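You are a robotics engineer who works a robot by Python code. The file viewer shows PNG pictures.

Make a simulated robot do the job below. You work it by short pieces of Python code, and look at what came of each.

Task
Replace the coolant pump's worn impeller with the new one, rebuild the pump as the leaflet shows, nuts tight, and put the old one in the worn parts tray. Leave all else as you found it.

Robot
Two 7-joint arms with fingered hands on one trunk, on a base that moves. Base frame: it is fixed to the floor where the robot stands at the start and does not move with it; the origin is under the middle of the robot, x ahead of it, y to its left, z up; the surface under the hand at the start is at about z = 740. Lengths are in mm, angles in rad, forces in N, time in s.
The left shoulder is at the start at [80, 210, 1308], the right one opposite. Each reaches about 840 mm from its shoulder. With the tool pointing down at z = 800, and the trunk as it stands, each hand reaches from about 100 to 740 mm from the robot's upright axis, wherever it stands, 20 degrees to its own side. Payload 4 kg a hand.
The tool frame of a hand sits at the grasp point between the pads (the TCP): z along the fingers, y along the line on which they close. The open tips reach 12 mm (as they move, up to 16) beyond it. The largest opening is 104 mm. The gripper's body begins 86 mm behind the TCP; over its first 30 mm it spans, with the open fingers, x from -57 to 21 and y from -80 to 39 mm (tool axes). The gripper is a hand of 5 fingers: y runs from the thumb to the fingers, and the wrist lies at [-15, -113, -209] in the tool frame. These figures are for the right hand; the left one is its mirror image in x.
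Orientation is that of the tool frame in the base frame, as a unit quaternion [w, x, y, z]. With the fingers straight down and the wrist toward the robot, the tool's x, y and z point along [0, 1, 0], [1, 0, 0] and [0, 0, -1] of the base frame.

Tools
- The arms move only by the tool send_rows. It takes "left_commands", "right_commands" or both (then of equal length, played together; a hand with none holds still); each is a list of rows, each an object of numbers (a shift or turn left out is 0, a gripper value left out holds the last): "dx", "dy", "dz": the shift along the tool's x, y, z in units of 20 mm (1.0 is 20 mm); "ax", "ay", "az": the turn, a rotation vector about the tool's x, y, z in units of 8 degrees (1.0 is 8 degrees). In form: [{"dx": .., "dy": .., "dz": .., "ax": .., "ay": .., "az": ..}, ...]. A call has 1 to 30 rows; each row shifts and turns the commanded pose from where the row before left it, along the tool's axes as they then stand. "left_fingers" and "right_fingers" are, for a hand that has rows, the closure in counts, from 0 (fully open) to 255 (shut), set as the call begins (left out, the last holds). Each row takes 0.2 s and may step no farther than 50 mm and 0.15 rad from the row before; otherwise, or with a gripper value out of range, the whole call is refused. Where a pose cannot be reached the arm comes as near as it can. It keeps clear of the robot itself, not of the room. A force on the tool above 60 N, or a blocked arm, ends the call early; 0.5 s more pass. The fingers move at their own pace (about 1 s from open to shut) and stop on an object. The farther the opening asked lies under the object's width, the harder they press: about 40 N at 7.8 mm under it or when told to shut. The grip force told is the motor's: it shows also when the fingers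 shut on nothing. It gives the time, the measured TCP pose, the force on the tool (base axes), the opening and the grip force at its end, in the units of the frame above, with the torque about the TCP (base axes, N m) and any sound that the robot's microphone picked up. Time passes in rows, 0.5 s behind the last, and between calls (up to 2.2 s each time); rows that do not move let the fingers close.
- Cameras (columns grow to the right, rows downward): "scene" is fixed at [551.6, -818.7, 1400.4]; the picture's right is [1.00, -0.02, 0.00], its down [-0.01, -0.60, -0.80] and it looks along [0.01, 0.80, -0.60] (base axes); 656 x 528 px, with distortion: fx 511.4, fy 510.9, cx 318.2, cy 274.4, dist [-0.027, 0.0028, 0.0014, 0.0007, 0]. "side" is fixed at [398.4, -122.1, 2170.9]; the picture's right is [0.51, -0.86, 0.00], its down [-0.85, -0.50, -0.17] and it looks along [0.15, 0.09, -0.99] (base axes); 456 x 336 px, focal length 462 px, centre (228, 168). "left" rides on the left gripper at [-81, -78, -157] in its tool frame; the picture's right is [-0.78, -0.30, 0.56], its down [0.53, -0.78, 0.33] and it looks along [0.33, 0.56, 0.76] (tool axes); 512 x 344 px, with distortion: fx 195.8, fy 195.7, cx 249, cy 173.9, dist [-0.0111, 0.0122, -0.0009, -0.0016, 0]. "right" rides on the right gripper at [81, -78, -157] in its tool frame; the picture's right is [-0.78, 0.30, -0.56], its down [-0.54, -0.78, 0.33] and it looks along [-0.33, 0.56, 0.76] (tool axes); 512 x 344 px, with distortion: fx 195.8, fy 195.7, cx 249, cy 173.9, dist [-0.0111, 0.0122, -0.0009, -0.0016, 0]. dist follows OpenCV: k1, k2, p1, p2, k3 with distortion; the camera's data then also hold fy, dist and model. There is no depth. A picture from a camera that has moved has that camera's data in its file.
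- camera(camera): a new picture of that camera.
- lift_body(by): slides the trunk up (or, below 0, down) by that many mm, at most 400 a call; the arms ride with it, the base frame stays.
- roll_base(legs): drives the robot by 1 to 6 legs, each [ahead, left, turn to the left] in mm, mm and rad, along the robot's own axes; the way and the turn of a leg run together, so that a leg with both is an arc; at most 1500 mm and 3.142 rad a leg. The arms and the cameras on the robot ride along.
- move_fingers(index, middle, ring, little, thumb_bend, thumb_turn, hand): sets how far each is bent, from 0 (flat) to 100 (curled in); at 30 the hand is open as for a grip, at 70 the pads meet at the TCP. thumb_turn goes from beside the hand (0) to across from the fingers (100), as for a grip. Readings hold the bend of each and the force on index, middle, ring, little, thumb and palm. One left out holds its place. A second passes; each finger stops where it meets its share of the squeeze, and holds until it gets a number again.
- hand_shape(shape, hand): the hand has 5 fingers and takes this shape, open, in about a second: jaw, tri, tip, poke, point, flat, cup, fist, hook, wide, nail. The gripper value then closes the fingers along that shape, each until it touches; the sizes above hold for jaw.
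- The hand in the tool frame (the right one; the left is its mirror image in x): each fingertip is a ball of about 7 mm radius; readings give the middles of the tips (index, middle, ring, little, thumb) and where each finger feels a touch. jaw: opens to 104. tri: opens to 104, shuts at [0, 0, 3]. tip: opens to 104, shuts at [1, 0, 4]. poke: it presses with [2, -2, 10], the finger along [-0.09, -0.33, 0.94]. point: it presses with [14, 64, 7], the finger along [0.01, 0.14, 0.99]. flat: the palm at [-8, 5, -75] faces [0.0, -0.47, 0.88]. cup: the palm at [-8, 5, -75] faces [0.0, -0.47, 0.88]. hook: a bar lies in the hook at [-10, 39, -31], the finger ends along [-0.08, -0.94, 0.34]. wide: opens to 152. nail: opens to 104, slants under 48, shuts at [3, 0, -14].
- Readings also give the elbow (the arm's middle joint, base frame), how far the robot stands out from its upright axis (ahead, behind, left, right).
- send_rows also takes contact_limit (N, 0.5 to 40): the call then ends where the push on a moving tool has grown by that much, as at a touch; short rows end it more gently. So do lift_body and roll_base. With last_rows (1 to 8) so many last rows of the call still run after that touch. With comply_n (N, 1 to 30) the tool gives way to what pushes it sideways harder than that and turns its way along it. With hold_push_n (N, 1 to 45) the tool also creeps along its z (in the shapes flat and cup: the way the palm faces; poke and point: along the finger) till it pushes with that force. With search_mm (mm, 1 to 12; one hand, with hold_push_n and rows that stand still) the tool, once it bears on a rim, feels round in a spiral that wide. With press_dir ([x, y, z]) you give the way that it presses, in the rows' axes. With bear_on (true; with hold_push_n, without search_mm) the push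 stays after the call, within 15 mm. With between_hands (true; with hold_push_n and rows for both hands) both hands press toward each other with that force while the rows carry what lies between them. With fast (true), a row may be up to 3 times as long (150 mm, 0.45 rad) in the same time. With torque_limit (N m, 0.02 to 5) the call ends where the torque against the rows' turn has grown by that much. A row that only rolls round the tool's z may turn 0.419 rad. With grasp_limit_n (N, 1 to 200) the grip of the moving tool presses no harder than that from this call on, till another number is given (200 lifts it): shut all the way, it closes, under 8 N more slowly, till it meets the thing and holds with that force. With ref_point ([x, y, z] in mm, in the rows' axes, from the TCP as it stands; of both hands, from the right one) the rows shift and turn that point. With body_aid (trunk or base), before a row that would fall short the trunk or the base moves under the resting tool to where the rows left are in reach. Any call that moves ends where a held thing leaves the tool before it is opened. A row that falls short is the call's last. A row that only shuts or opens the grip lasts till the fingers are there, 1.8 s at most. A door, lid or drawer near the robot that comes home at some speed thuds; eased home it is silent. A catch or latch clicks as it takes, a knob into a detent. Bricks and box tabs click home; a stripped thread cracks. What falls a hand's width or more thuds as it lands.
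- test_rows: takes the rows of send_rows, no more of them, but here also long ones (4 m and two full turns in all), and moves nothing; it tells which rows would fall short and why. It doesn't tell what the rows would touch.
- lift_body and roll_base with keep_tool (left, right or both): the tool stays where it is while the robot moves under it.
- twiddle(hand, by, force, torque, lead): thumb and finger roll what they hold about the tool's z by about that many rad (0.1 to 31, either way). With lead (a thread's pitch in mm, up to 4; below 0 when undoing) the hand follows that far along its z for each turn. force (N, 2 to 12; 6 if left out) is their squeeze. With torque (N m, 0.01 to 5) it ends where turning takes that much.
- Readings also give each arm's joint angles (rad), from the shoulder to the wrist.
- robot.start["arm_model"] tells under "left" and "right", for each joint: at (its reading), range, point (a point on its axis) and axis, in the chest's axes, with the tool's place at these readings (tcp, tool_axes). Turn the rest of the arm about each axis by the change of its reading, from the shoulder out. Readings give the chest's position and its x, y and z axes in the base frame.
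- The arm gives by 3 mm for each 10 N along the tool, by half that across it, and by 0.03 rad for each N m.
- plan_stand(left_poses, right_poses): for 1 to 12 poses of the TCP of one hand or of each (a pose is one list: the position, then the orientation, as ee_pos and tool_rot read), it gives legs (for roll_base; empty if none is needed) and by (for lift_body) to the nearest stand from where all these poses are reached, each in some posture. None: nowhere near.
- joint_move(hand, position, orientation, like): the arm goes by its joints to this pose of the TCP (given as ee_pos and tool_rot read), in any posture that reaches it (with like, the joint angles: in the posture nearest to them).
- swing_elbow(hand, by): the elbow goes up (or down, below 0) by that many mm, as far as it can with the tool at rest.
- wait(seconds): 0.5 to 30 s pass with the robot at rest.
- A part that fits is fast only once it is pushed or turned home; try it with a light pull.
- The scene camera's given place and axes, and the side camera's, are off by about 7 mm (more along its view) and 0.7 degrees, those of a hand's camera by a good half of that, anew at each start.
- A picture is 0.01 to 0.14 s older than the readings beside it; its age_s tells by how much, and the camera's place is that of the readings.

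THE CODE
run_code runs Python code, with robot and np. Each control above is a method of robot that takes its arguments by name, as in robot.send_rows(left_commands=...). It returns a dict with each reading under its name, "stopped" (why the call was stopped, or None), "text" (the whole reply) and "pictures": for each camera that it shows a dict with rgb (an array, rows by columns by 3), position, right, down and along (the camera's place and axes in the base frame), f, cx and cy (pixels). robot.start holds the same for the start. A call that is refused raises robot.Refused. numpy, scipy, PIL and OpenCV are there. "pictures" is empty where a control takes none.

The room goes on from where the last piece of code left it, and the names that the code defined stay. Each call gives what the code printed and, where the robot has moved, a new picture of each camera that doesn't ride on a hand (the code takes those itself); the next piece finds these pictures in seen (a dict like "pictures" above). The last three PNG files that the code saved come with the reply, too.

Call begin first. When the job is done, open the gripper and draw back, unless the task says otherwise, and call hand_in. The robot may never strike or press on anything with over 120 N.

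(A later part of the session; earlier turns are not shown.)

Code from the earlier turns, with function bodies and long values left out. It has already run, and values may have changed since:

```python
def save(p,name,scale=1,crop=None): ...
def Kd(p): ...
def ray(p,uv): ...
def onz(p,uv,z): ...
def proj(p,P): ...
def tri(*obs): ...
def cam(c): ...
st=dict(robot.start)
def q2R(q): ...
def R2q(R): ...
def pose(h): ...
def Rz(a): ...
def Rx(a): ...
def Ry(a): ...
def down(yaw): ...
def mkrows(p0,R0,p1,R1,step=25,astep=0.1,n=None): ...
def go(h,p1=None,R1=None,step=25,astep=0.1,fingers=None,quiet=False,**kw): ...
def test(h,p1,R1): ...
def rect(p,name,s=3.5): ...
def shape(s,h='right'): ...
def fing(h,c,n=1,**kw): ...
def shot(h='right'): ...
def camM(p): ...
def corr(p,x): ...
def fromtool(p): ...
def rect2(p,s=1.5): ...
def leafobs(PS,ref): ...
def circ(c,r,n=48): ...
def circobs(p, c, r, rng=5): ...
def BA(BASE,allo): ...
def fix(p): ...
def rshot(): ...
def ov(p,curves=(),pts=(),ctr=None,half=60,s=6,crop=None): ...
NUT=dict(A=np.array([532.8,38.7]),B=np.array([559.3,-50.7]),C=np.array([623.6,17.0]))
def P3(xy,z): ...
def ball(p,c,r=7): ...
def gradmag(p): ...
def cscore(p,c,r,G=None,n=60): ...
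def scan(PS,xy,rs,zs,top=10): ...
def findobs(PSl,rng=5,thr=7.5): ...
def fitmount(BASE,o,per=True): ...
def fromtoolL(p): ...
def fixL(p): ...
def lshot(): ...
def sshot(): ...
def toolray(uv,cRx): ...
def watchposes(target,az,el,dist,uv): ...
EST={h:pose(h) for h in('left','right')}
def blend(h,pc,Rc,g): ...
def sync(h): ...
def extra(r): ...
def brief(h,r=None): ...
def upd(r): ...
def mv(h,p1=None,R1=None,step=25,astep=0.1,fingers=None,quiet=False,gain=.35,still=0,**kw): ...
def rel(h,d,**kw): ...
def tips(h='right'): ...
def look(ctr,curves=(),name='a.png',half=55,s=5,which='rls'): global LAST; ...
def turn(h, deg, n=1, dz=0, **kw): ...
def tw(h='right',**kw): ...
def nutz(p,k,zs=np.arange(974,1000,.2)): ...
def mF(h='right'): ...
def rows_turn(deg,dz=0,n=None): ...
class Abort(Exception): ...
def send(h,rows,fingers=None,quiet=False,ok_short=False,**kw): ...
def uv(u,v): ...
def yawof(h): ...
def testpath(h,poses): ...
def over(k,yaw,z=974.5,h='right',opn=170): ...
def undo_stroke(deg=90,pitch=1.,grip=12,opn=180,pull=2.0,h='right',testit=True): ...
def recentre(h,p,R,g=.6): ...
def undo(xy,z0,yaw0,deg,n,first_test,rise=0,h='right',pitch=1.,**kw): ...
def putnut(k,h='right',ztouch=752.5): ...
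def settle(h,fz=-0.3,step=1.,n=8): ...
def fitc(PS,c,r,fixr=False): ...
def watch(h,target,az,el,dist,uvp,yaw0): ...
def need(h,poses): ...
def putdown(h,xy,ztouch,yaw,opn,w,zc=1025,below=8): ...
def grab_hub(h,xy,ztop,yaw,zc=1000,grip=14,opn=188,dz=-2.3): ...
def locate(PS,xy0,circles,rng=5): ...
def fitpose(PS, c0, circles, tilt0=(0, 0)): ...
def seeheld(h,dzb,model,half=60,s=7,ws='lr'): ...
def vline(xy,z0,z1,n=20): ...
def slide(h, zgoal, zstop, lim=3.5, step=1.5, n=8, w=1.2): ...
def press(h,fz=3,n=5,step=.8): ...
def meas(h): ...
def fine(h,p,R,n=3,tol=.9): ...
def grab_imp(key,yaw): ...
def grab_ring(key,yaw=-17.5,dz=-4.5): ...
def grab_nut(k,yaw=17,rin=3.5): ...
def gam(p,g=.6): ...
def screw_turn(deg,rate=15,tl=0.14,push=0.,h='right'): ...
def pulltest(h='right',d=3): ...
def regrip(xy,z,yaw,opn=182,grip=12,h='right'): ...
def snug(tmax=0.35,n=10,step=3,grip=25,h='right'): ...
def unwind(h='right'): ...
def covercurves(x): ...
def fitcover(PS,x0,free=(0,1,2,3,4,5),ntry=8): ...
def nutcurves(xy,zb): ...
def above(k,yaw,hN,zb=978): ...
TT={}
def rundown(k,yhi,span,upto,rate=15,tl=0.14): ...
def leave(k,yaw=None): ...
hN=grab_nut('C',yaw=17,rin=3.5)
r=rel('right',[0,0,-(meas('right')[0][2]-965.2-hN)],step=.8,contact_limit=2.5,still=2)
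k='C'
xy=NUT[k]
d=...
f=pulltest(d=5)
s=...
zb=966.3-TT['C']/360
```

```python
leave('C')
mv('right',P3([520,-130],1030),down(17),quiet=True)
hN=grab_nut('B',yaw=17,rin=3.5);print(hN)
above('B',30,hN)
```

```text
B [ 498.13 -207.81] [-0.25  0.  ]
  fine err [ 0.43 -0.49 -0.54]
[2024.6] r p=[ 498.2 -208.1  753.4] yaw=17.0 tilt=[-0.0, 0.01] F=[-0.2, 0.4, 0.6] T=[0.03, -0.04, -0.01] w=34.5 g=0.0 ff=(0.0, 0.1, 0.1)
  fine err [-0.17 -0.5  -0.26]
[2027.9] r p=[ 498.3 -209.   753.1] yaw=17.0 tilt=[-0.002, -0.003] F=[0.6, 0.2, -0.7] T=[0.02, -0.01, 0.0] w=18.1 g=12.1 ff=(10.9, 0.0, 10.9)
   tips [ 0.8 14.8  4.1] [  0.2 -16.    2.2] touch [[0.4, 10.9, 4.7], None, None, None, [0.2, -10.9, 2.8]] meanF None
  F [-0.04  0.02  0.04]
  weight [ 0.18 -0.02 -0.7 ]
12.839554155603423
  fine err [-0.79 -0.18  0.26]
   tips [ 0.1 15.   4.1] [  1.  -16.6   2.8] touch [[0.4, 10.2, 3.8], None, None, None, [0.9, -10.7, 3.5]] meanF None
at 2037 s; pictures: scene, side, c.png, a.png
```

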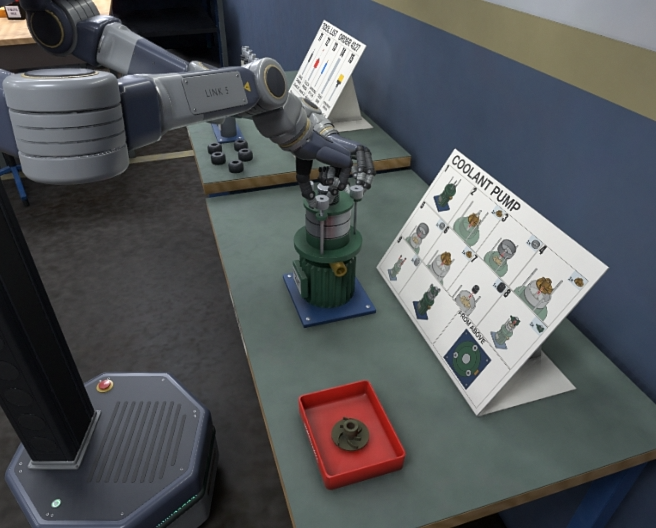

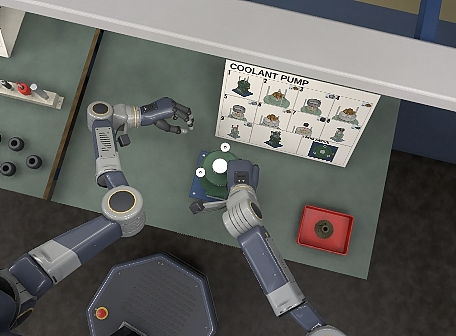

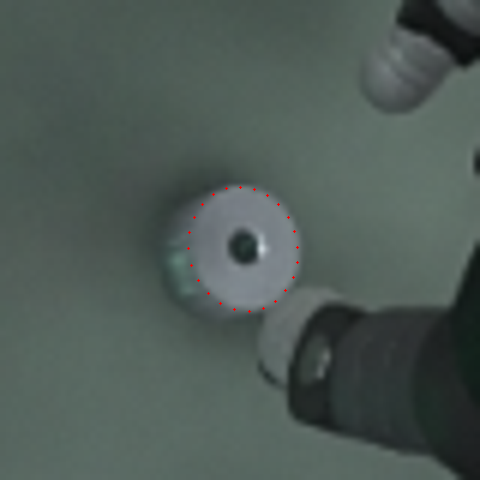

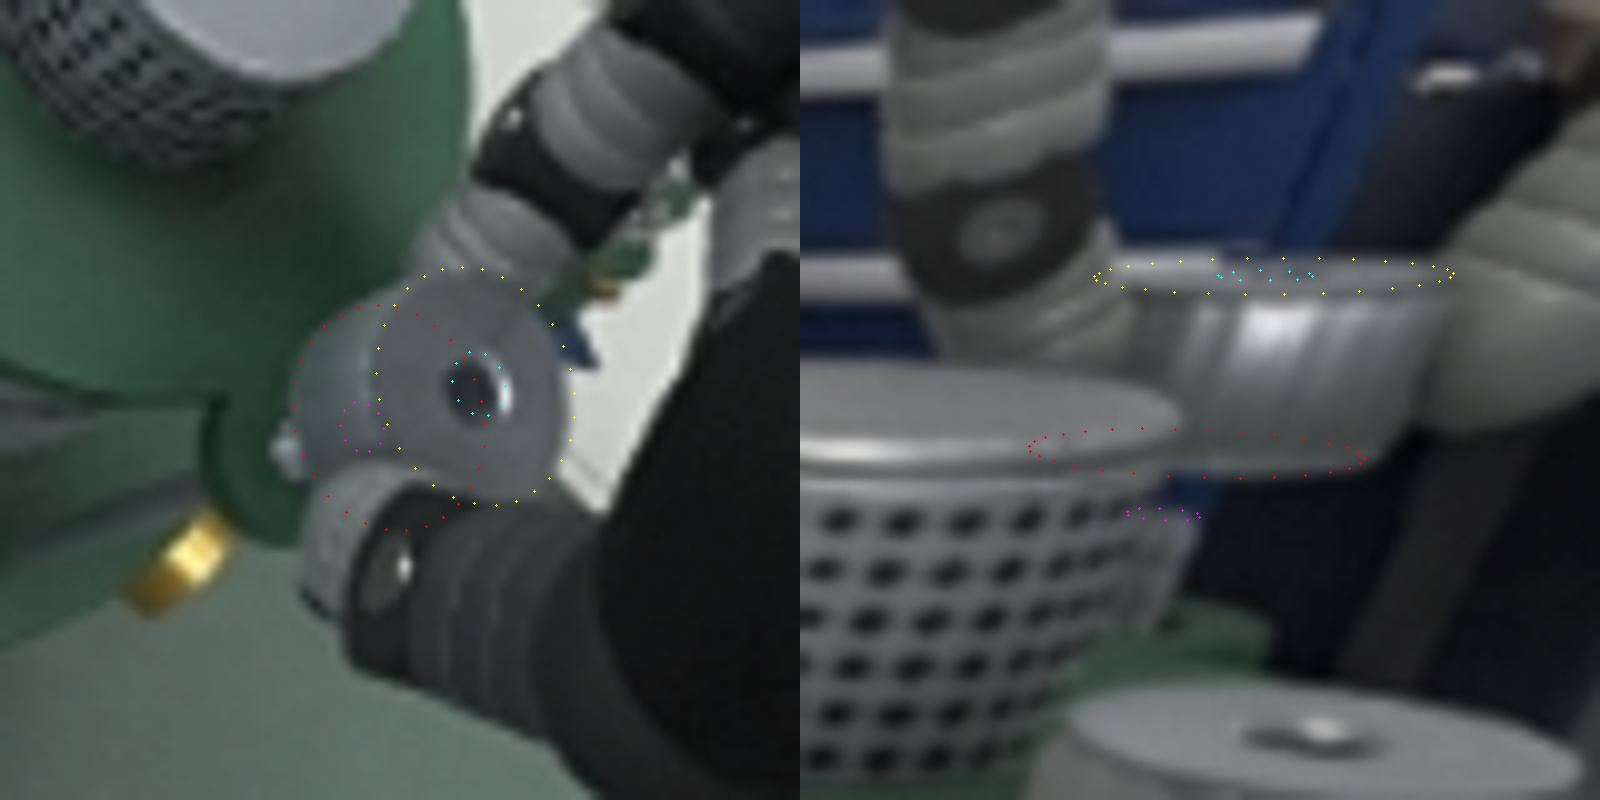

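```python
k='B';xy=NUT[k]+[0.3,0.1]
sync('right')
for i in range(4):
    pm,Rm=meas('right'); e=P3(xy,974.+hN)-pm
    print(e)
    if np.linalg.norm(e[:2])<.7 and abs(e[2])<1.5: break
    rel('right',e*.8,gain=0,quiet=True,still=2,step=2)
r=rel('right',[0,0,-(meas('right')[0][2]-965.2-hN)],step=.8,contact_limit=2.5,still=2)
print(r['stopped']); tips('right'); print(mF('right'))
zb=meas('right')[0][2]-hN;print('nut bottom',zb)
look(P3(xy,zb+6),nutcurves(xy,zb),'a.png',half=40,s=10,which='rl')
```

```text
[ 1.09  0.28 -4.26]
[-0.12 -0.19 -1.84]
[-0.2  -0.46  0.17]
[2040.9] r p=[559.9 -50.5 977.6] yaw=30.0 tilt=[0.0, 0.0] F=[-0.4, -0.1, 0.6] T=[-0.01, 0.03, -0.01] w=17.3 g=12.2 ff=(11.4, 0.0, 12.0)
None
   tips [ 0.9 14.4  3.8] [  1.  -16.6   2.8] touch [[0.6, 10.4, 3.8], None, None, None, [1.1, -12.4, 2.9]] meanF None
[-0.9   0.7   1.03]
nut bottom 965.6138395434192
at 2041 s; pictures: scene, side, a.png
```

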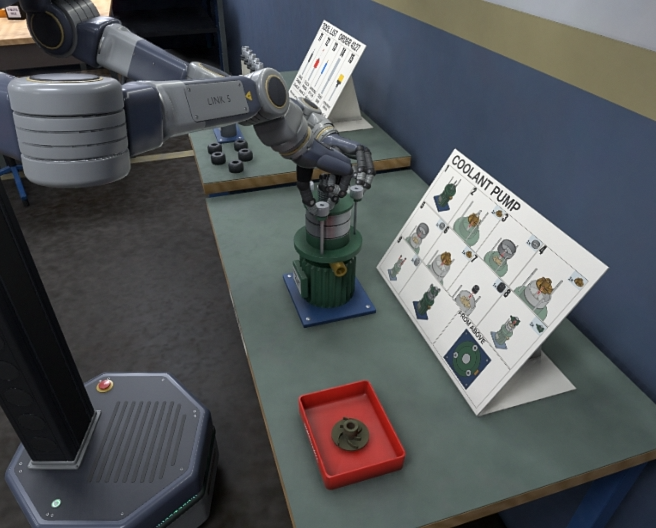

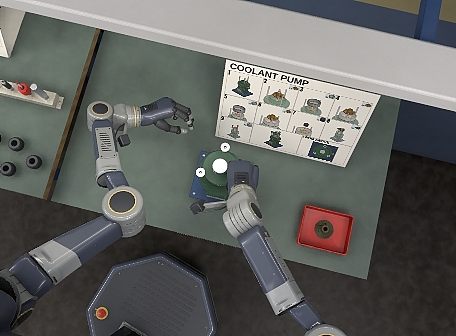

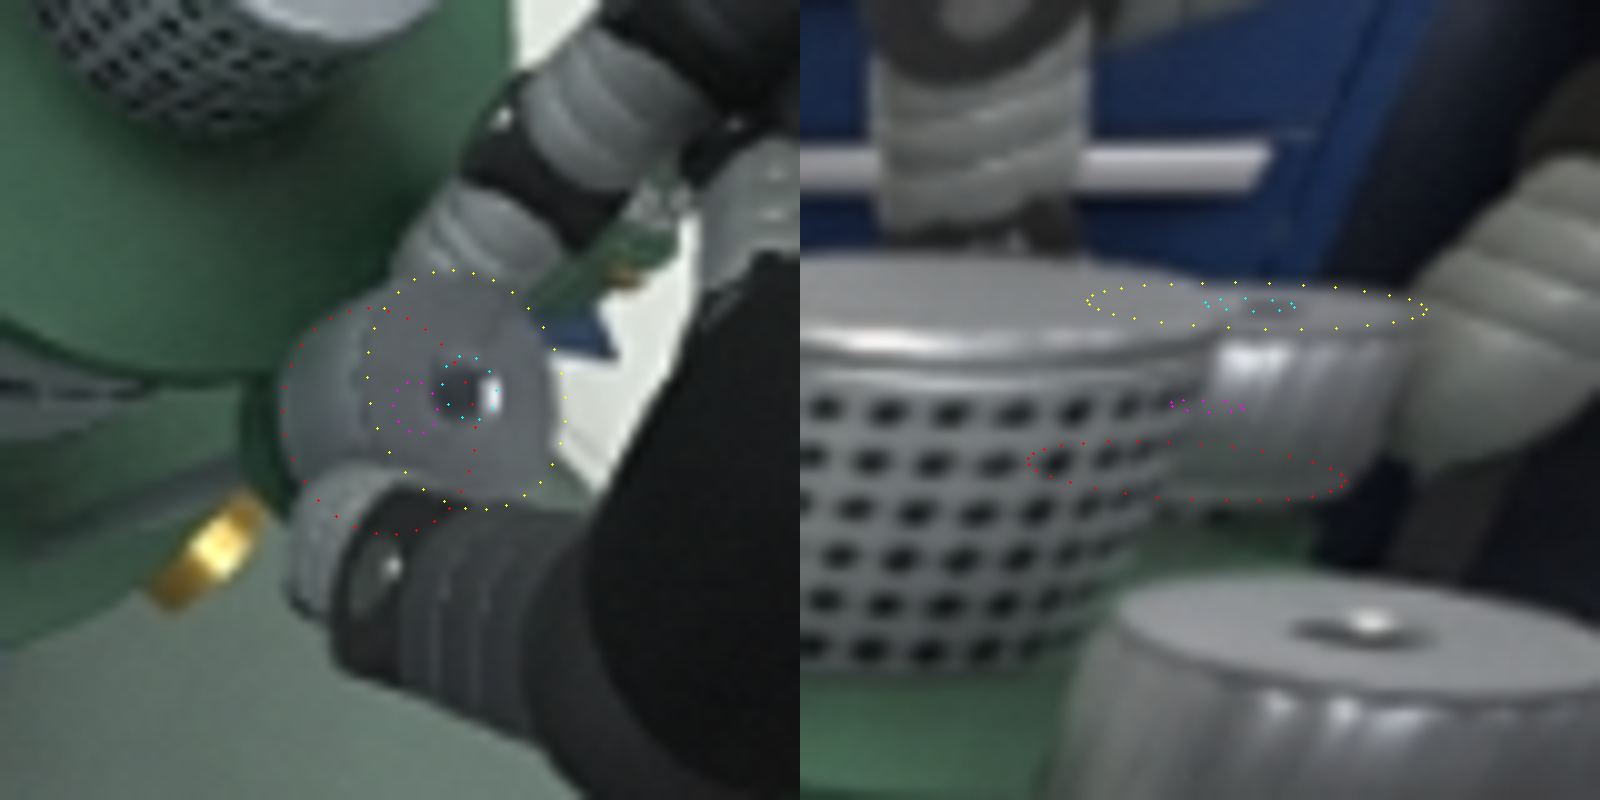

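```python
k='B';xy=NUT[k];sync('right')
print(testpath('right',[(P3(xy,977),down(y)) for y in (10,-10,-32)]))
d,s=screw_turn(60,push=1.3);TT[k]=d
print(st.get('right_joints',None), st.get('right_elbow'))
for i in range(4):
    if s: break
    regrip(xy,978.9-TT[k]/360,33)
    d,s=screw_turn(63,push=1.0);TT[k]+=d
print(TT);pulltest(d=4);tips('right')
zb=966.3-TT[k]/360
look(P3(xy,zb+6),nutcurves(xy,zb),'a.png',half=40,s=10,which='rl')
```

```text
every row is in reach
  turned 60 z=979.0 F=[ 0.13 -0.86  2.71] Tz=0.02 g=12.1 
None [371.4, -291.8, 1244.4]
  turned 63 z=978.5 F=[ 0.74 -2.09  1.52] Tz=0.0 g=12.2 
  turned 63 z=978.6 F=[1.97 0.26 1.94] Tz=0.04 g=11.5 
  turned 63 z=977.8 F=[-0.68 -2.26  0.66] Tz=0.0 g=11.7 
  turned 63 z=977.2 F=[ 1.54 -1.11  0.42] Tz=0.03 g=6.4 
{'A': np.float64(1317.1247973844518), 'C': np.float64(1300.797065665562), 'B': np.float64(312.4493290428693)}
  pull -6.83
   tips [-0.4 16.2  3.5] [ -0.1 -15.8   3.3] touch [[1.8, 12.1, 4.0], None, None, None, [0.5, -9.9, 3.8]] meanF None
at 2074 s; pictures: scene, side, a.png
```

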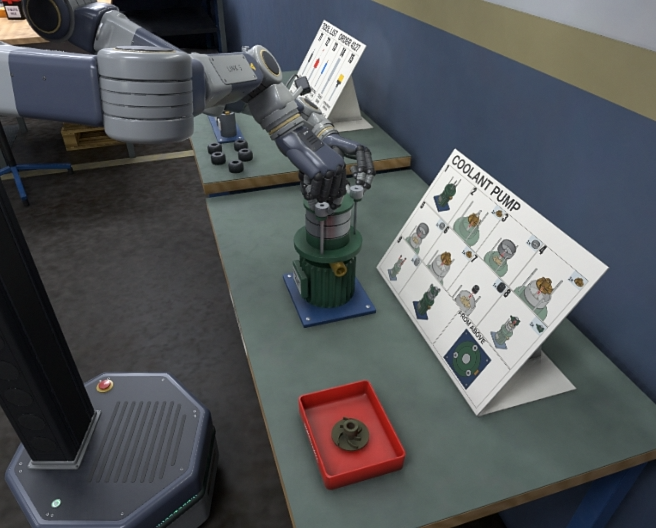

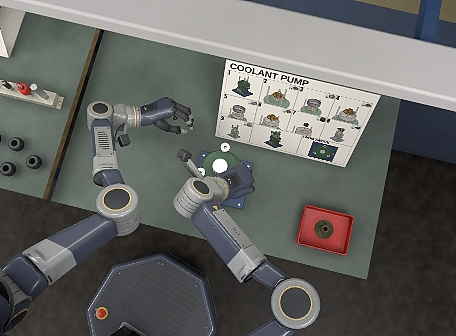

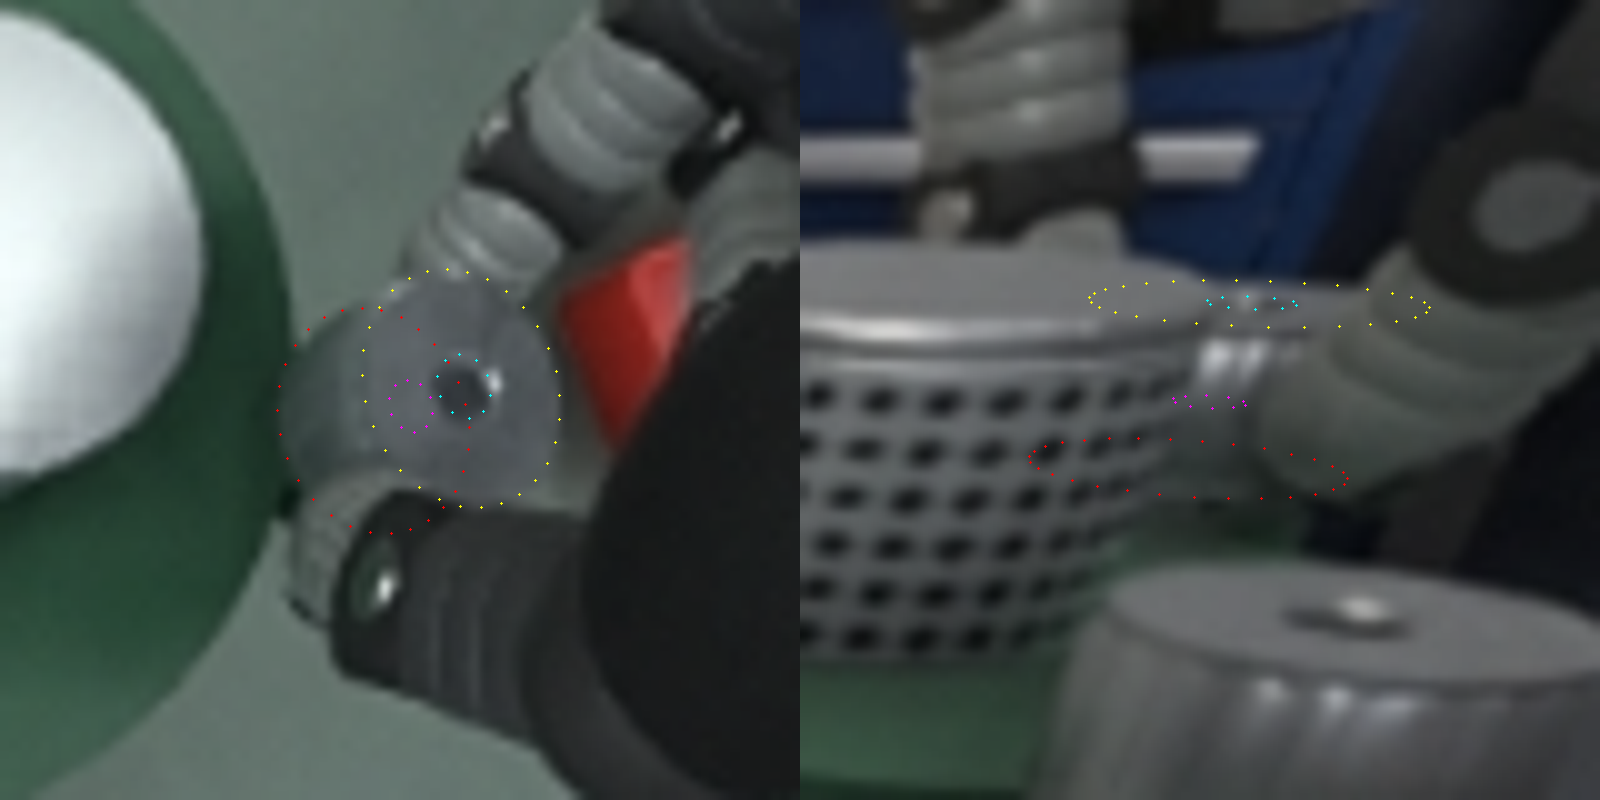

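```python
def rundown(k,yhi,span,upto,rate=15,tl=0.14):
    xy=NUT[k];s=None
    while TT[k]<upto:
        regrip(xy,max(975.,978.9-TT[k]/360),yhi)
        d,s=screw_turn(span,rate=rate if TT[k]<1250 else 6,tl=tl);TT[k]+=d
        if s: print('stopped');break
        if st['right_torque'][2]>.12: print('torque');break
    print(TT);return s
s=rundown('B',33,63,1700,tl=0.12)
tips('right')
zb=max(962,966.3-TT['B']/360)
look(P3(xy,zb+6),nutcurves(xy,zb),'a.png',half=40,s=10,which='rl')
```

```text
turned 63 z=978.3 F=[ 2.01 -0.13  0.68] Tz=0.01 g=11.7 
  turned 63 z=978.1 F=[ 1.24 -0.2   0.06] Tz=0.01 g=11.7 
  turned 63 z=976.9 F=[ 2.6  -0.54 -0.27] Tz=0.0 g=12.2 
  turned 63 z=977.3 F=[2.86 1.06 0.04] Tz=0.05 g=11.6 
  turned 63 z=976.7 F=[ 2.44 -0.91  0.48] Tz=0.03 g=12.3 
  turned 63 z=978.2 F=[ 2.55 -0.46  0.07] Tz=0.02 g=11.8 
  turned 64 z=975.6 F=[ 1.55  2.4  -0.16] Tz=0.0 g=12.4 
  turned 63 z=975.7 F=[ 2.94 -0.73 -0.34] Tz=0.05 g=11.7 
  turned 63 z=976.7 F=[-0.11 -0.72  0.07] Tz=-0.03 g=5.8 
  turned 63 z=976.0 F=[2.21 0.13 0.02] Tz=0.0 g=12.6 
  turned 63 z=976.1 F=[ 2.64 -0.85 -0.48] Tz=0.05 g=12.4 
  turned 63 z=975.5 F=[ 2.16 -0.84  0.19] Tz=0.03 g=5.2 
  turned 63 z=975.8 F=[ 1.8  0.7 -0.3] Tz=0.01 g=10.9 
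  turned 64 z=976.3 F=[ 3.45 -0.32  0.52] Tz=0.05 g=11.9 
  turned 63 z=976.3 F=[ 3.37 -0.06 -0.17] Tz=0.02 g=11.6 
  turned 63 z=974.8 F=[ 3.38  0.04 -0.34] Tz=0.01 g=12.2 
  turned 63 z=974.8 F=[3.33 0.01 0.03] Tz=0.01 g=12.4 
  turned 63 z=976.0 F=[ 0.71 -1.6  -0.18] Tz=0.01 g=11.8 
  turned 63 z=973.7 F=[3.09 1.78 0.49] Tz=0.04 g=12.3 
  turned 63 z=975.1 F=[ 1.23 -1.92 -0.07] Tz=0.04 g=11.4 
  turned 59 z=974.4 F=[ 0.4 -0.9  0.2] Tz=0.09 g=12.1 stopped in row 11 (right hand): the torque grew by the amount asked; the commanded pose is now the measured on
stopped
{'A': np.float64(1317.1247973844518), 'C': np.float64(1300.797065665562), 'B': np.float64(1636.4616327460303)}
   tips [ 0.  14.4  3.5] [ -0.2 -17.6   2.7] touch [[-0.3, 10.8, 4.0], None, None, None, [0.3, -11.3, 2.0]] meanF None
at 2233 s; pictures: scene, side, a.png
```

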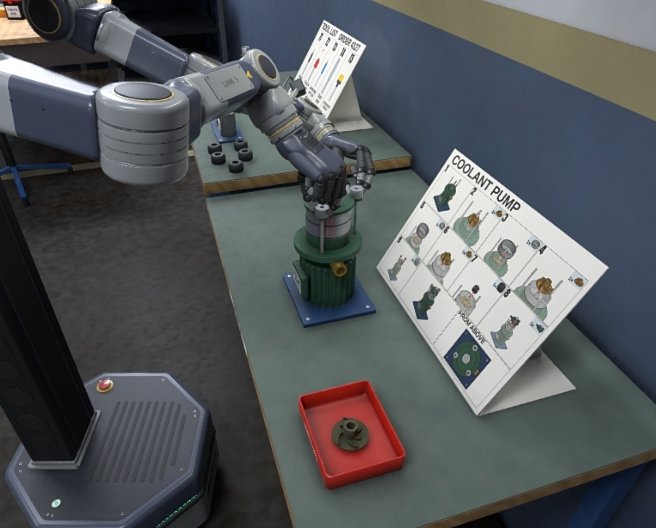

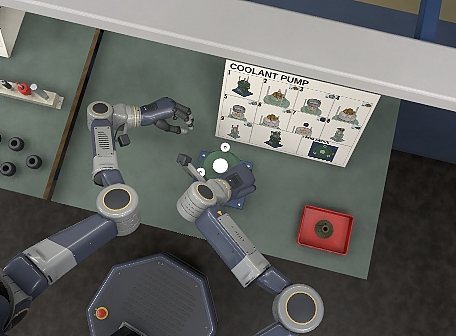

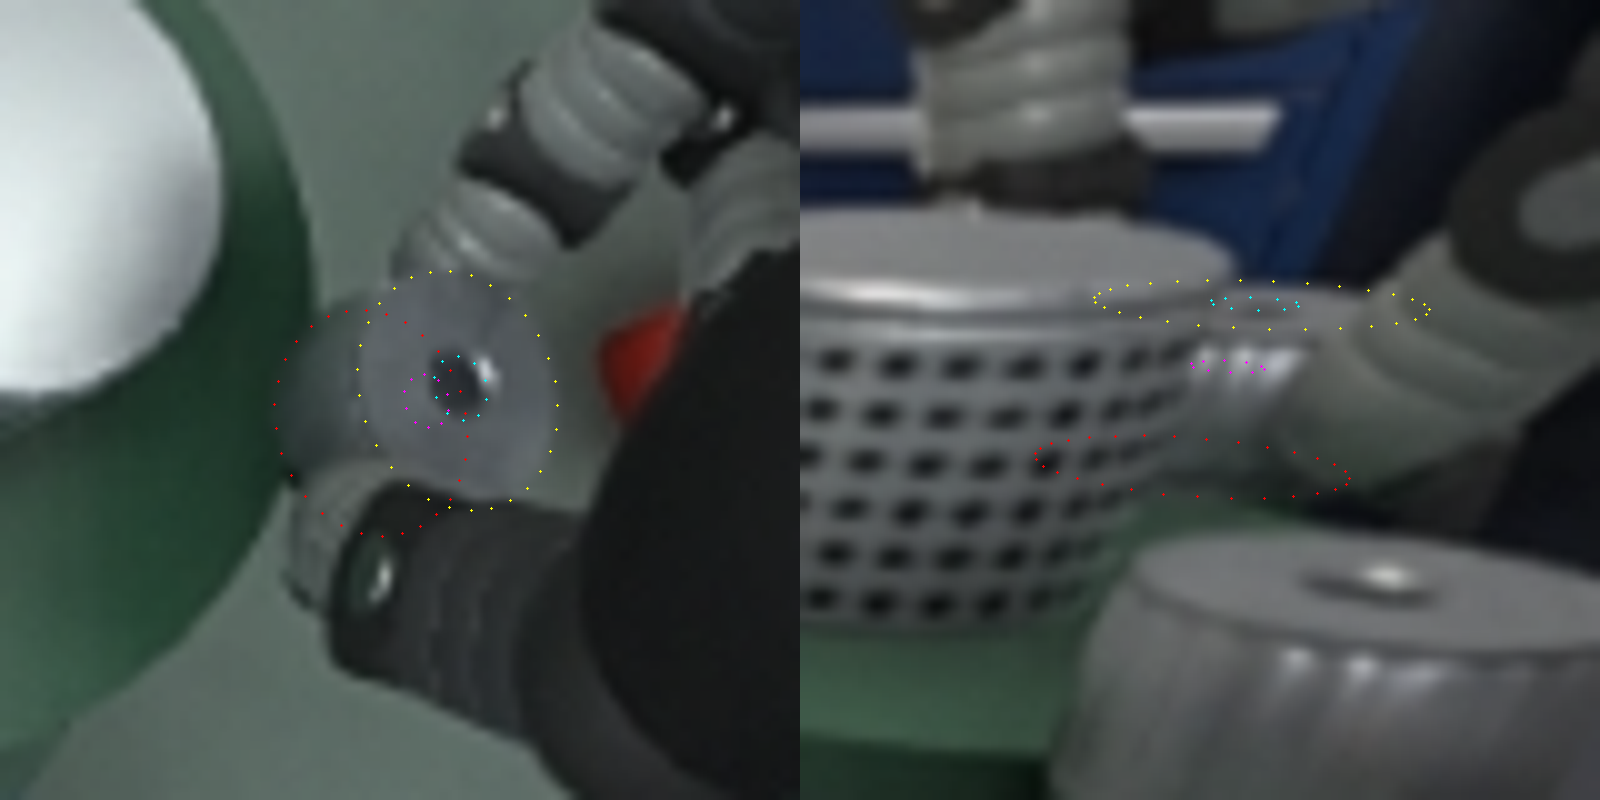

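```python
regrip(NUT['B'],975.,20,grip=20)
tips('right')
o=snug(tmax=0.22,n=12,step=3,grip=25)
tips('right')
unwind()
```

```text
tips [-0.4 16.3  4.6] [  0.4 -15.    2.7] touch [[0.3, 12.6, 4.4], None, None, None, [-0.6, -10.5, 2.3]] meanF None
  snug [(0, 0.01), (3, 0.02), (6, 0.05), (9, 0.07), (12, 0.12), (15, 0.11), (18, 0.15), (21, 0.17), (24, 0.13), (27, 0.23)] F [1.7, 0.3, 1.4] g 25.0
   tips [ 1.5 15.2  3.6] [ -0.1 -15.    1.8] touch [[1.2, 12.8, 3.4], None, None, None, [-0.5, -10.3, 1.9]] meanF None
  unwind [0.16, 0.14, 0.16, 0.08]
at 2247 s; pictures: scene, side
```

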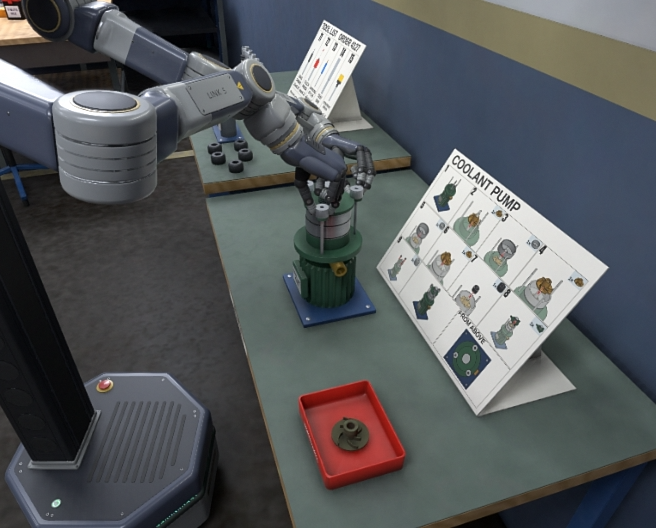

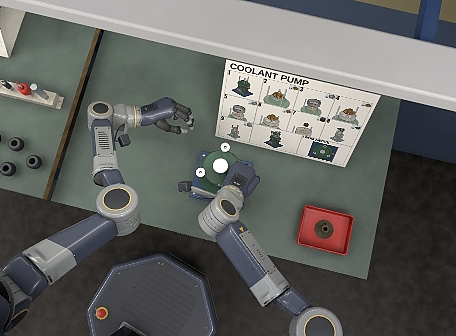

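```python
leave('B')
over('A',60,z=975.3,opn=178)
s=rundown('A',91,88,1750,tl=0.12)
regrip(NUT['A'],975.,75,grip=20)
tips('right')
o=snug(tmax=0.22,n=16,step=3,grip=25)
tips('right')
unwind()
```

```text
[2255.7] r p=[531.7  37.7 974.9] yaw=59.9 tilt=[-0.006, 0.002] F=[0.0, 0.1, 0.4] T=[0.0, 0.01, 0.02] w=31.7 g=0.2 ff=(0.1, 0.0, 0.0)
  turned 88 z=974.6 F=[-1.67 -1.26 -0.02] Tz=0.07 g=11.8 
  turned 88 z=975.2 F=[ 0.05 -1.52  0.05] Tz=0.14 g=12.1 
torque
{'A': np.float64(1492.9606884650868), 'C': np.float64(1300.797065665562), 'B': np.float64(1636.4616327460303)}
   tips [ 1.2 15.1  3.4] [ -0.4 -16.3   3.5] touch [[1.0, 10.4, 3.4], None, None, None, [-0.7, -10.9, 2.0]] meanF None
  snug [(0, 0.03), (3, 0.05), (6, 0.1), (9, 0.11), (12, 0.14), (15, 0.09), (18, 0.12), (21, 0.17), (24, 0.16), (27, 0.17), (30, 0.16), (33, 0.2), (36, 0.18), (39, 0.2), (42, 0.17), (45, 0.2), (48, 0.19)] F [3.8, 0.7, -1.8] g 25.6
   tips [ 0.2 15.2  4.1] [  0.2 -14.7   1.9] touch [[0.4, 11.5, 4.4], None, None, None, [0.1, -11.2, 2.7]] meanF None
  unwind [0.18, 0.13]
at 2292 s; pictures: scene, side
```

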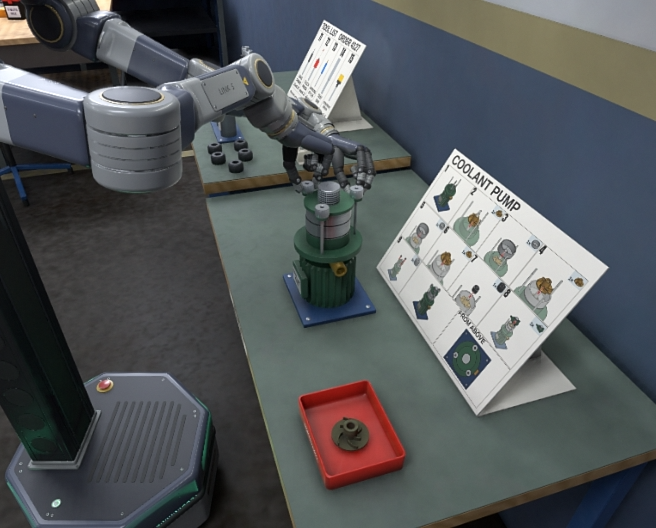

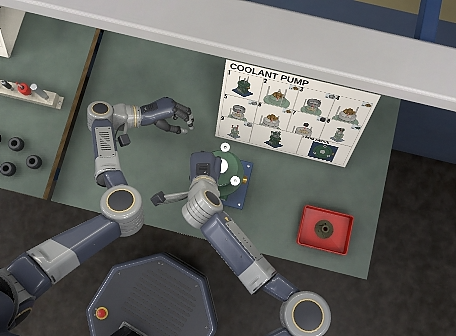

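```python
leave('A')
over('C',80,z=975.5,opn=178)
s=rundown('C',100,45,1750,tl=0.12)
regrip(NUT['C'],975.,100,grip=20)
tips('right')
o=snug(tmax=0.22,n=15,step=3,grip=25)
tips('right')
unwind()
```

```text
[2301.5] r p=[624.3  17.8 975.8] yaw=79.9 tilt=[0.0, 0.0] F=[-0.8, 0.3, 0.3] T=[-0.01, -0.01, -0.02] w=31.1 g=0.0 ff=(0.0, 0.0, 0.0)
  turned 45 z=974.4 F=[ 4.37  1.51 -0.59] Tz=0.02 g=12.4 
  turned 45 z=975.1 F=[2.83 0.36 0.56] Tz=0.05 g=11.4 
  turned 45 z=975.4 F=[ 1.11  2.52 -0.33] Tz=0.08 g=11.8 
  turned 45 z=974.7 F=[2.32 2.15 0.09] Tz=0.08 g=11.8 
  turned 45 z=974.7 F=[ 2.09 -1.31 -0.02] Tz=0.16 g=11.7 
torque
{'A': np.float64(1492.9606884650868), 'C': np.float64(1525.7149349182826), 'B': np.float64(1636.4616327460303)}
   tips [ 0.8 14.8  2.4] [  0.  -16.3   2.5] touch [[-0.1, 11.5, 4.3], None, None, None, [1.4, -12.1, 0.9]] meanF None
  snug [(0, 0.05), (3, 0.12), (6, 0.13), (9, 0.14), (12, 0.11), (15, 0.16), (18, 0.14), (21, 0.14), (24, 0.15), (27, 0.18), (30, 0.19), (33, 0.23)] F [0.4, -0.6, 0.1] g 24.8
   tips [-0.5 15.6  2.8] [ -0.3 -15.6   3. ] touch [[0.1, 10.5, 2.3], None, None, None, [1.2, -11.7, 2.6]] meanF None
  unwind [0.18, 0.14, 0.13]
at 2354 s; pictures: scene, side
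```

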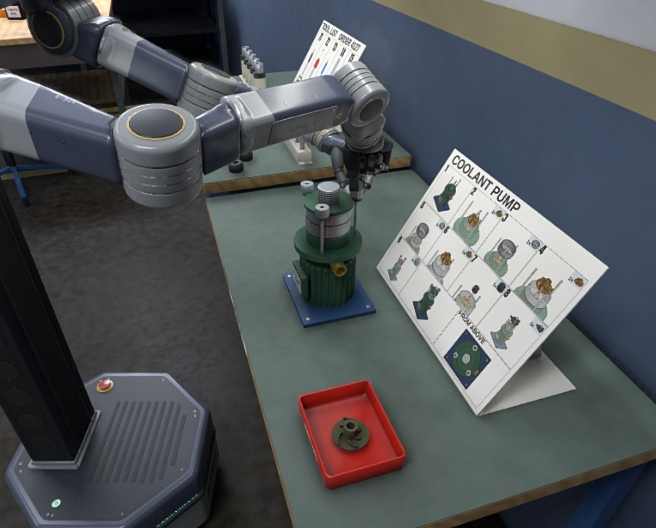

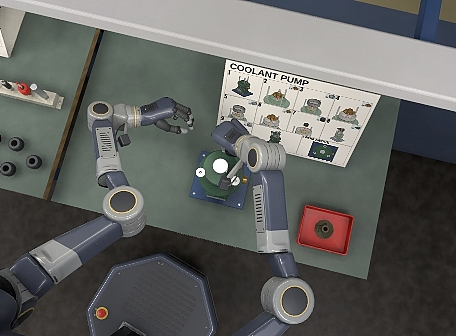

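```python
def snug2(tmax=0.28,n=14,step=3,grip=28,h='right'):
    send(h,[{}]*6,fingers=255,grasp_limit_n=grip,quiet=True);out=[(0,st[h+'_torque'][2])]
    for i in range(n):
        r=send(h,rows_turn(step,0,1)+[{}],quiet=True);EST[h]=(EST[h][0],EST[h][1]@Rz(step))
        out.append(((i+1)*step,st[h+'_torque'][2]))
        if (out[-1][1]+out[-2][1])/2>=tmax or out[-1][1]>tmax+.05:break
        if st[h+'_grip_force']<grip*.6: print('grip fell');break
    print('  snug',out,'F',st[h+'_wrist_force'],'g',st[h+'_grip_force']);return out
regrip(NUT['C'],975.,100,grip=20)
tips('right')
o=snug2()
tips('right')
unwind()
```

```text
tips [ 0.4 14.6  4.1] [  2.4 -17.2   3.4] touch [[1.0, 10.8, 4.5], None, None, None, [-0.6, -12.8, 2.9]] meanF None
  snug [(0, -0.1), (3, 0.0), (6, -0.05), (9, -0.02), (12, -0.02), (15, 0.04), (18, 0.07), (21, 0.12), (24, 0.19), (27, 0.2), (30, 0.21), (33, 0.26), (36, 0.26), (39, 0.25), (42, 0.31)] F [2.7, 0.4, -0.3] g 27.7
   tips [ 1.1 14.   2.5] [  1.1 -16.7   3. ] touch [[0.4, 10.6, 3.4], None, None, None, [1.1, -12.0, 2.7]] meanF None
  unwind [0.23, 0.16, 0.14, 0.12]
at 2371 s; pictures: scene, side
```

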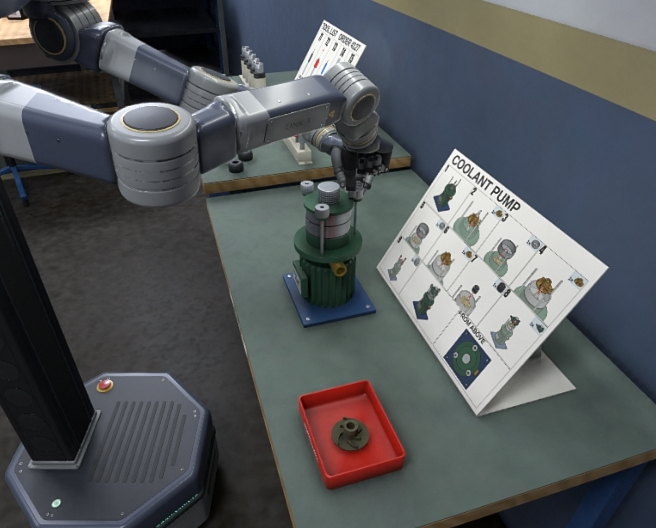

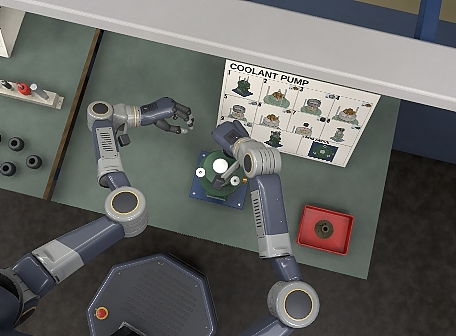

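```python
leave('C')
over('A',80,z=975.3,opn=178)
regrip(NUT['A'],975.,85,grip=20)
tips('right')
o=snug2(n=25)
tips('right')
unwind()
```

```text
[2379.6] r p=[533.8  39.  975.9] yaw=80.0 tilt=[0.004, 0.002] F=[-0.8, -0.2, -0.8] T=[0.03, 0.03, 0.02] w=32.9 g=0.0 ff=(0.0, 0.0, 0.0)
   tips [-0.4 15.   3.8] [  0.8 -16.5   3.1] touch [[1.1, 10.3, 3.2], None, None, None, [0.3, -11.1, 2.5]] meanF None
  snug [(0, -0.07), (3, -0.04), (6, -0.04), (9, 0.01), (12, 0.07), (15, 0.15), (18, 0.17), (21, 0.11), (24, 0.21), (27, 0.21), (30, 0.23), (33, 0.23), (36, 0.27), (39, 0.26), (42, 0.32)] F [-0.4, -0.2, -0.4] g 28.0
   tips [-0.3 14.7  2.8] [ -0.9 -16.4   2.4] touch [[0.6, 11.3, 2.8], None, None, None, [1.2, -11.3, 3.6]] meanF None
  unwind [0.25, 0.24, 0.23, 0.11]
at 2396 s; pictures: scene, side
```

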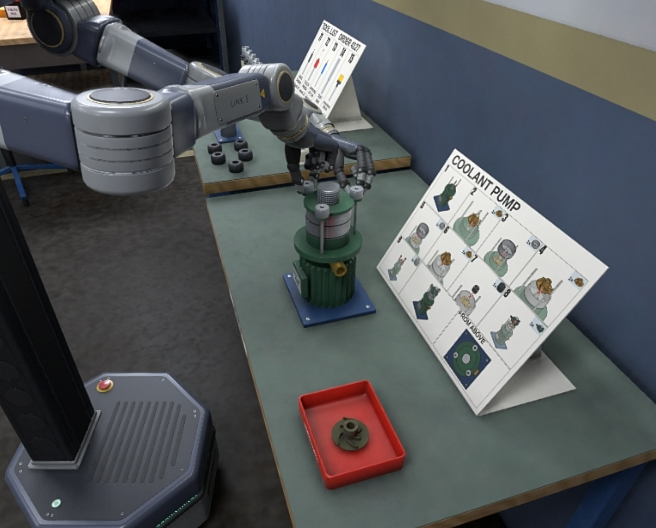

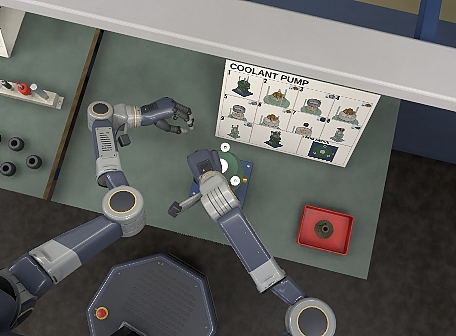

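```python
leave('A')
over('B',25,z=975.3,opn=178)
regrip(NUT['B'],975.,30,grip=20)
tips('right')
o=snug2(n=20)
tips('right')
unwind()
```

```text
[2404.3] r p=[559.  -51.7 975.9] yaw=24.9 tilt=[-0.002, 0.004] F=[1.0, -1.0, -0.2] T=[-0.03, -0.01, 0.01] w=32.8 g=0.0 ff=(0.0, 0.0, 0.0)
   tips [ 1.  10.8  3.3] [ -3.3 -14.    2.3] touch [[1.4, 9.7, 3.8], None, None, None, [-2.8, -11.2, 3.0]] meanF None
  snug [(0, -0.06), (3, -0.06), (6, -0.04), (9, -0.06), (12, 0.05), (15, 0.11), (18, 0.1), (21, 0.16), (24, 0.26), (27, 0.25), (30, 0.3), (33, 0.23), (36, 0.23), (39, 0.27), (42, 0.28), (45, 0.25), (48, 0.3), (51, 0.31)] F [7.9, 4.8, 0.8] g 28.2
   tips [4.9 6.2 4.6] [-15.6  -7.1  -1.4] touch [[1.5, 7.0, 6.5], None, None, None, [-14.3, -7.4, -1.9]] meanF None
  unwind [0.17, 0.12]
at 2421 s; pictures: scene, side
```

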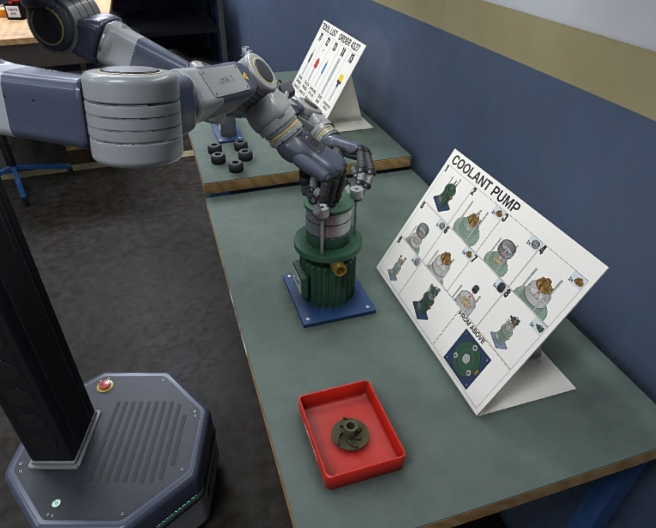

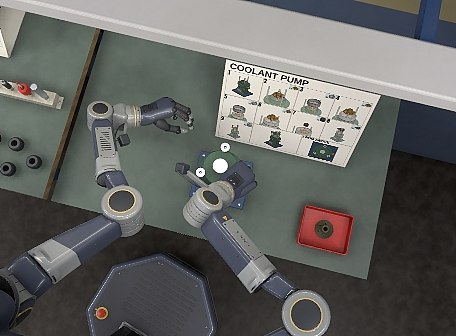

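```python
send('right',[{}]*6,fingers=172,quiet=True);tips('right');print(mF('right'))
sync('right')
fine('right',P3(NUT['B'],975.3),down(yawof('right')))
mv('right',None,down(15),quiet=True,astep=.15)
fine('right',P3(NUT['B'],975.2),down(15))
tips('right')
look(P3(NUT['B'],968),nutcurves(NUT['B'],962),'a.png',half=40,s=10,which='rl')
```

```text
tips [-0.2 24.6  3. ] [  1.7 -24.7   2.9] touch None meanF None
[ 0.25 -0.26 -0.22]
  fine err [-0.18 -2.15 -0.26]
  fine err [-0.42 -0.17 -0.47]
   tips [-0.2 24.6  3. ] [  1.7 -24.7   2.9] touch None meanF None
at 2428 s; pictures: scene, side, a.png
```

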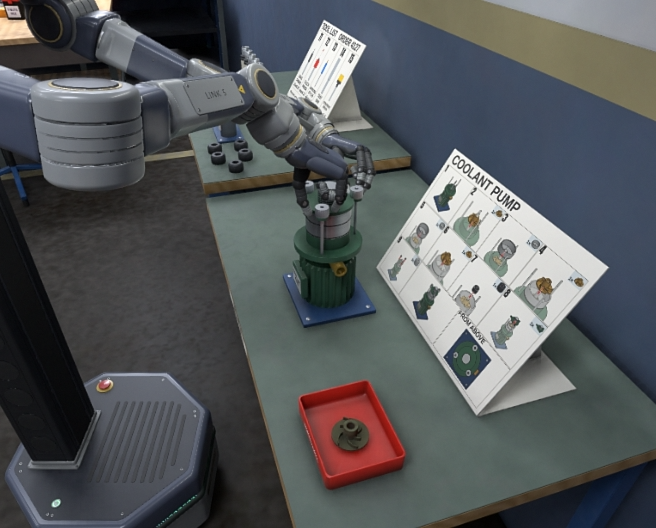

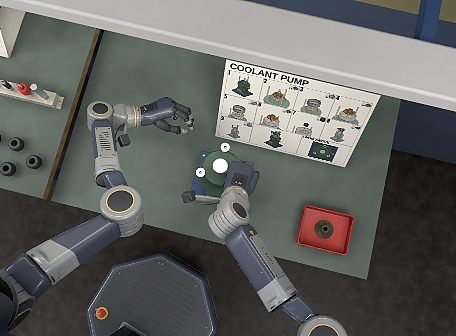

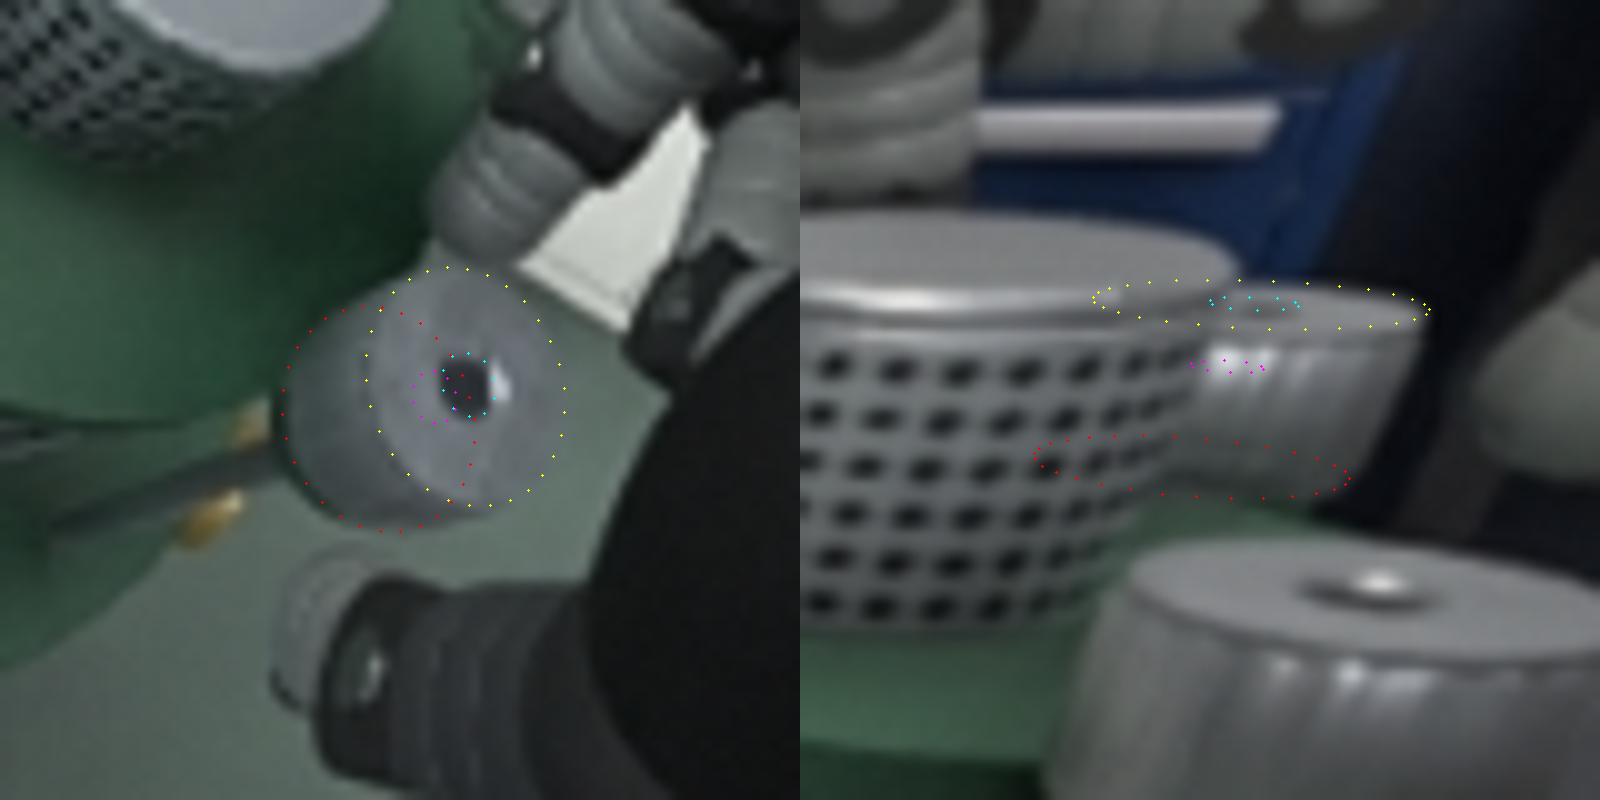

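```python
send('right',[dict(dx=1.0/20)]+[{}]*3,fingers=184,quiet=True);sync('right')
send('right',[{}]*6,fingers=255,grasp_limit_n=15,quiet=True)
tips('right')
o=snug2(tmax=.27,n=14,grip=26)
tips('right')
unwind()
```

```text
tips [ 1.2 14.8  2.8] [  1.1 -15.3   1.6] touch [[-0.6, 11.0, 2.3], None, None, None, [-1.2, -10.7, 2.5]] meanF None
[2438.9] r p=[565.5 -46.1 975.3] yaw=-11.4 tilt=[0.012, 0.007] F=[9.0, 5.8, -3.2] T=[0.03, 0.0, 0.03] w=8.0 g=26.3 ff=(23.8, 0.0, 0.0) STOP=stopped in row 2 (right hand): the held thing left the tool; the commanded pose is now the
Traceback (most recent call last):
  File "code118", line 4, in <module>
    o=snug2(tmax=.27,n=14,grip=26)
  File "code114", line 4, in snug2
    r=send(h,rows_turn(step,0,1)+[{}],quiet=True);EST[h]=(EST[h][0],EST[h][1]@Rz(step))
  File "code25", line 9, in send
    sync(h);brief(h);raise Abort(r['stopped'])
                     ^^^^^^^^^^^^^^^^^^^^^^^^^
Abort: stopped in row 2 (right hand): the held thing left the tool; the commanded pose is now the measured one
at 2439 s; pictures: scene, side
```

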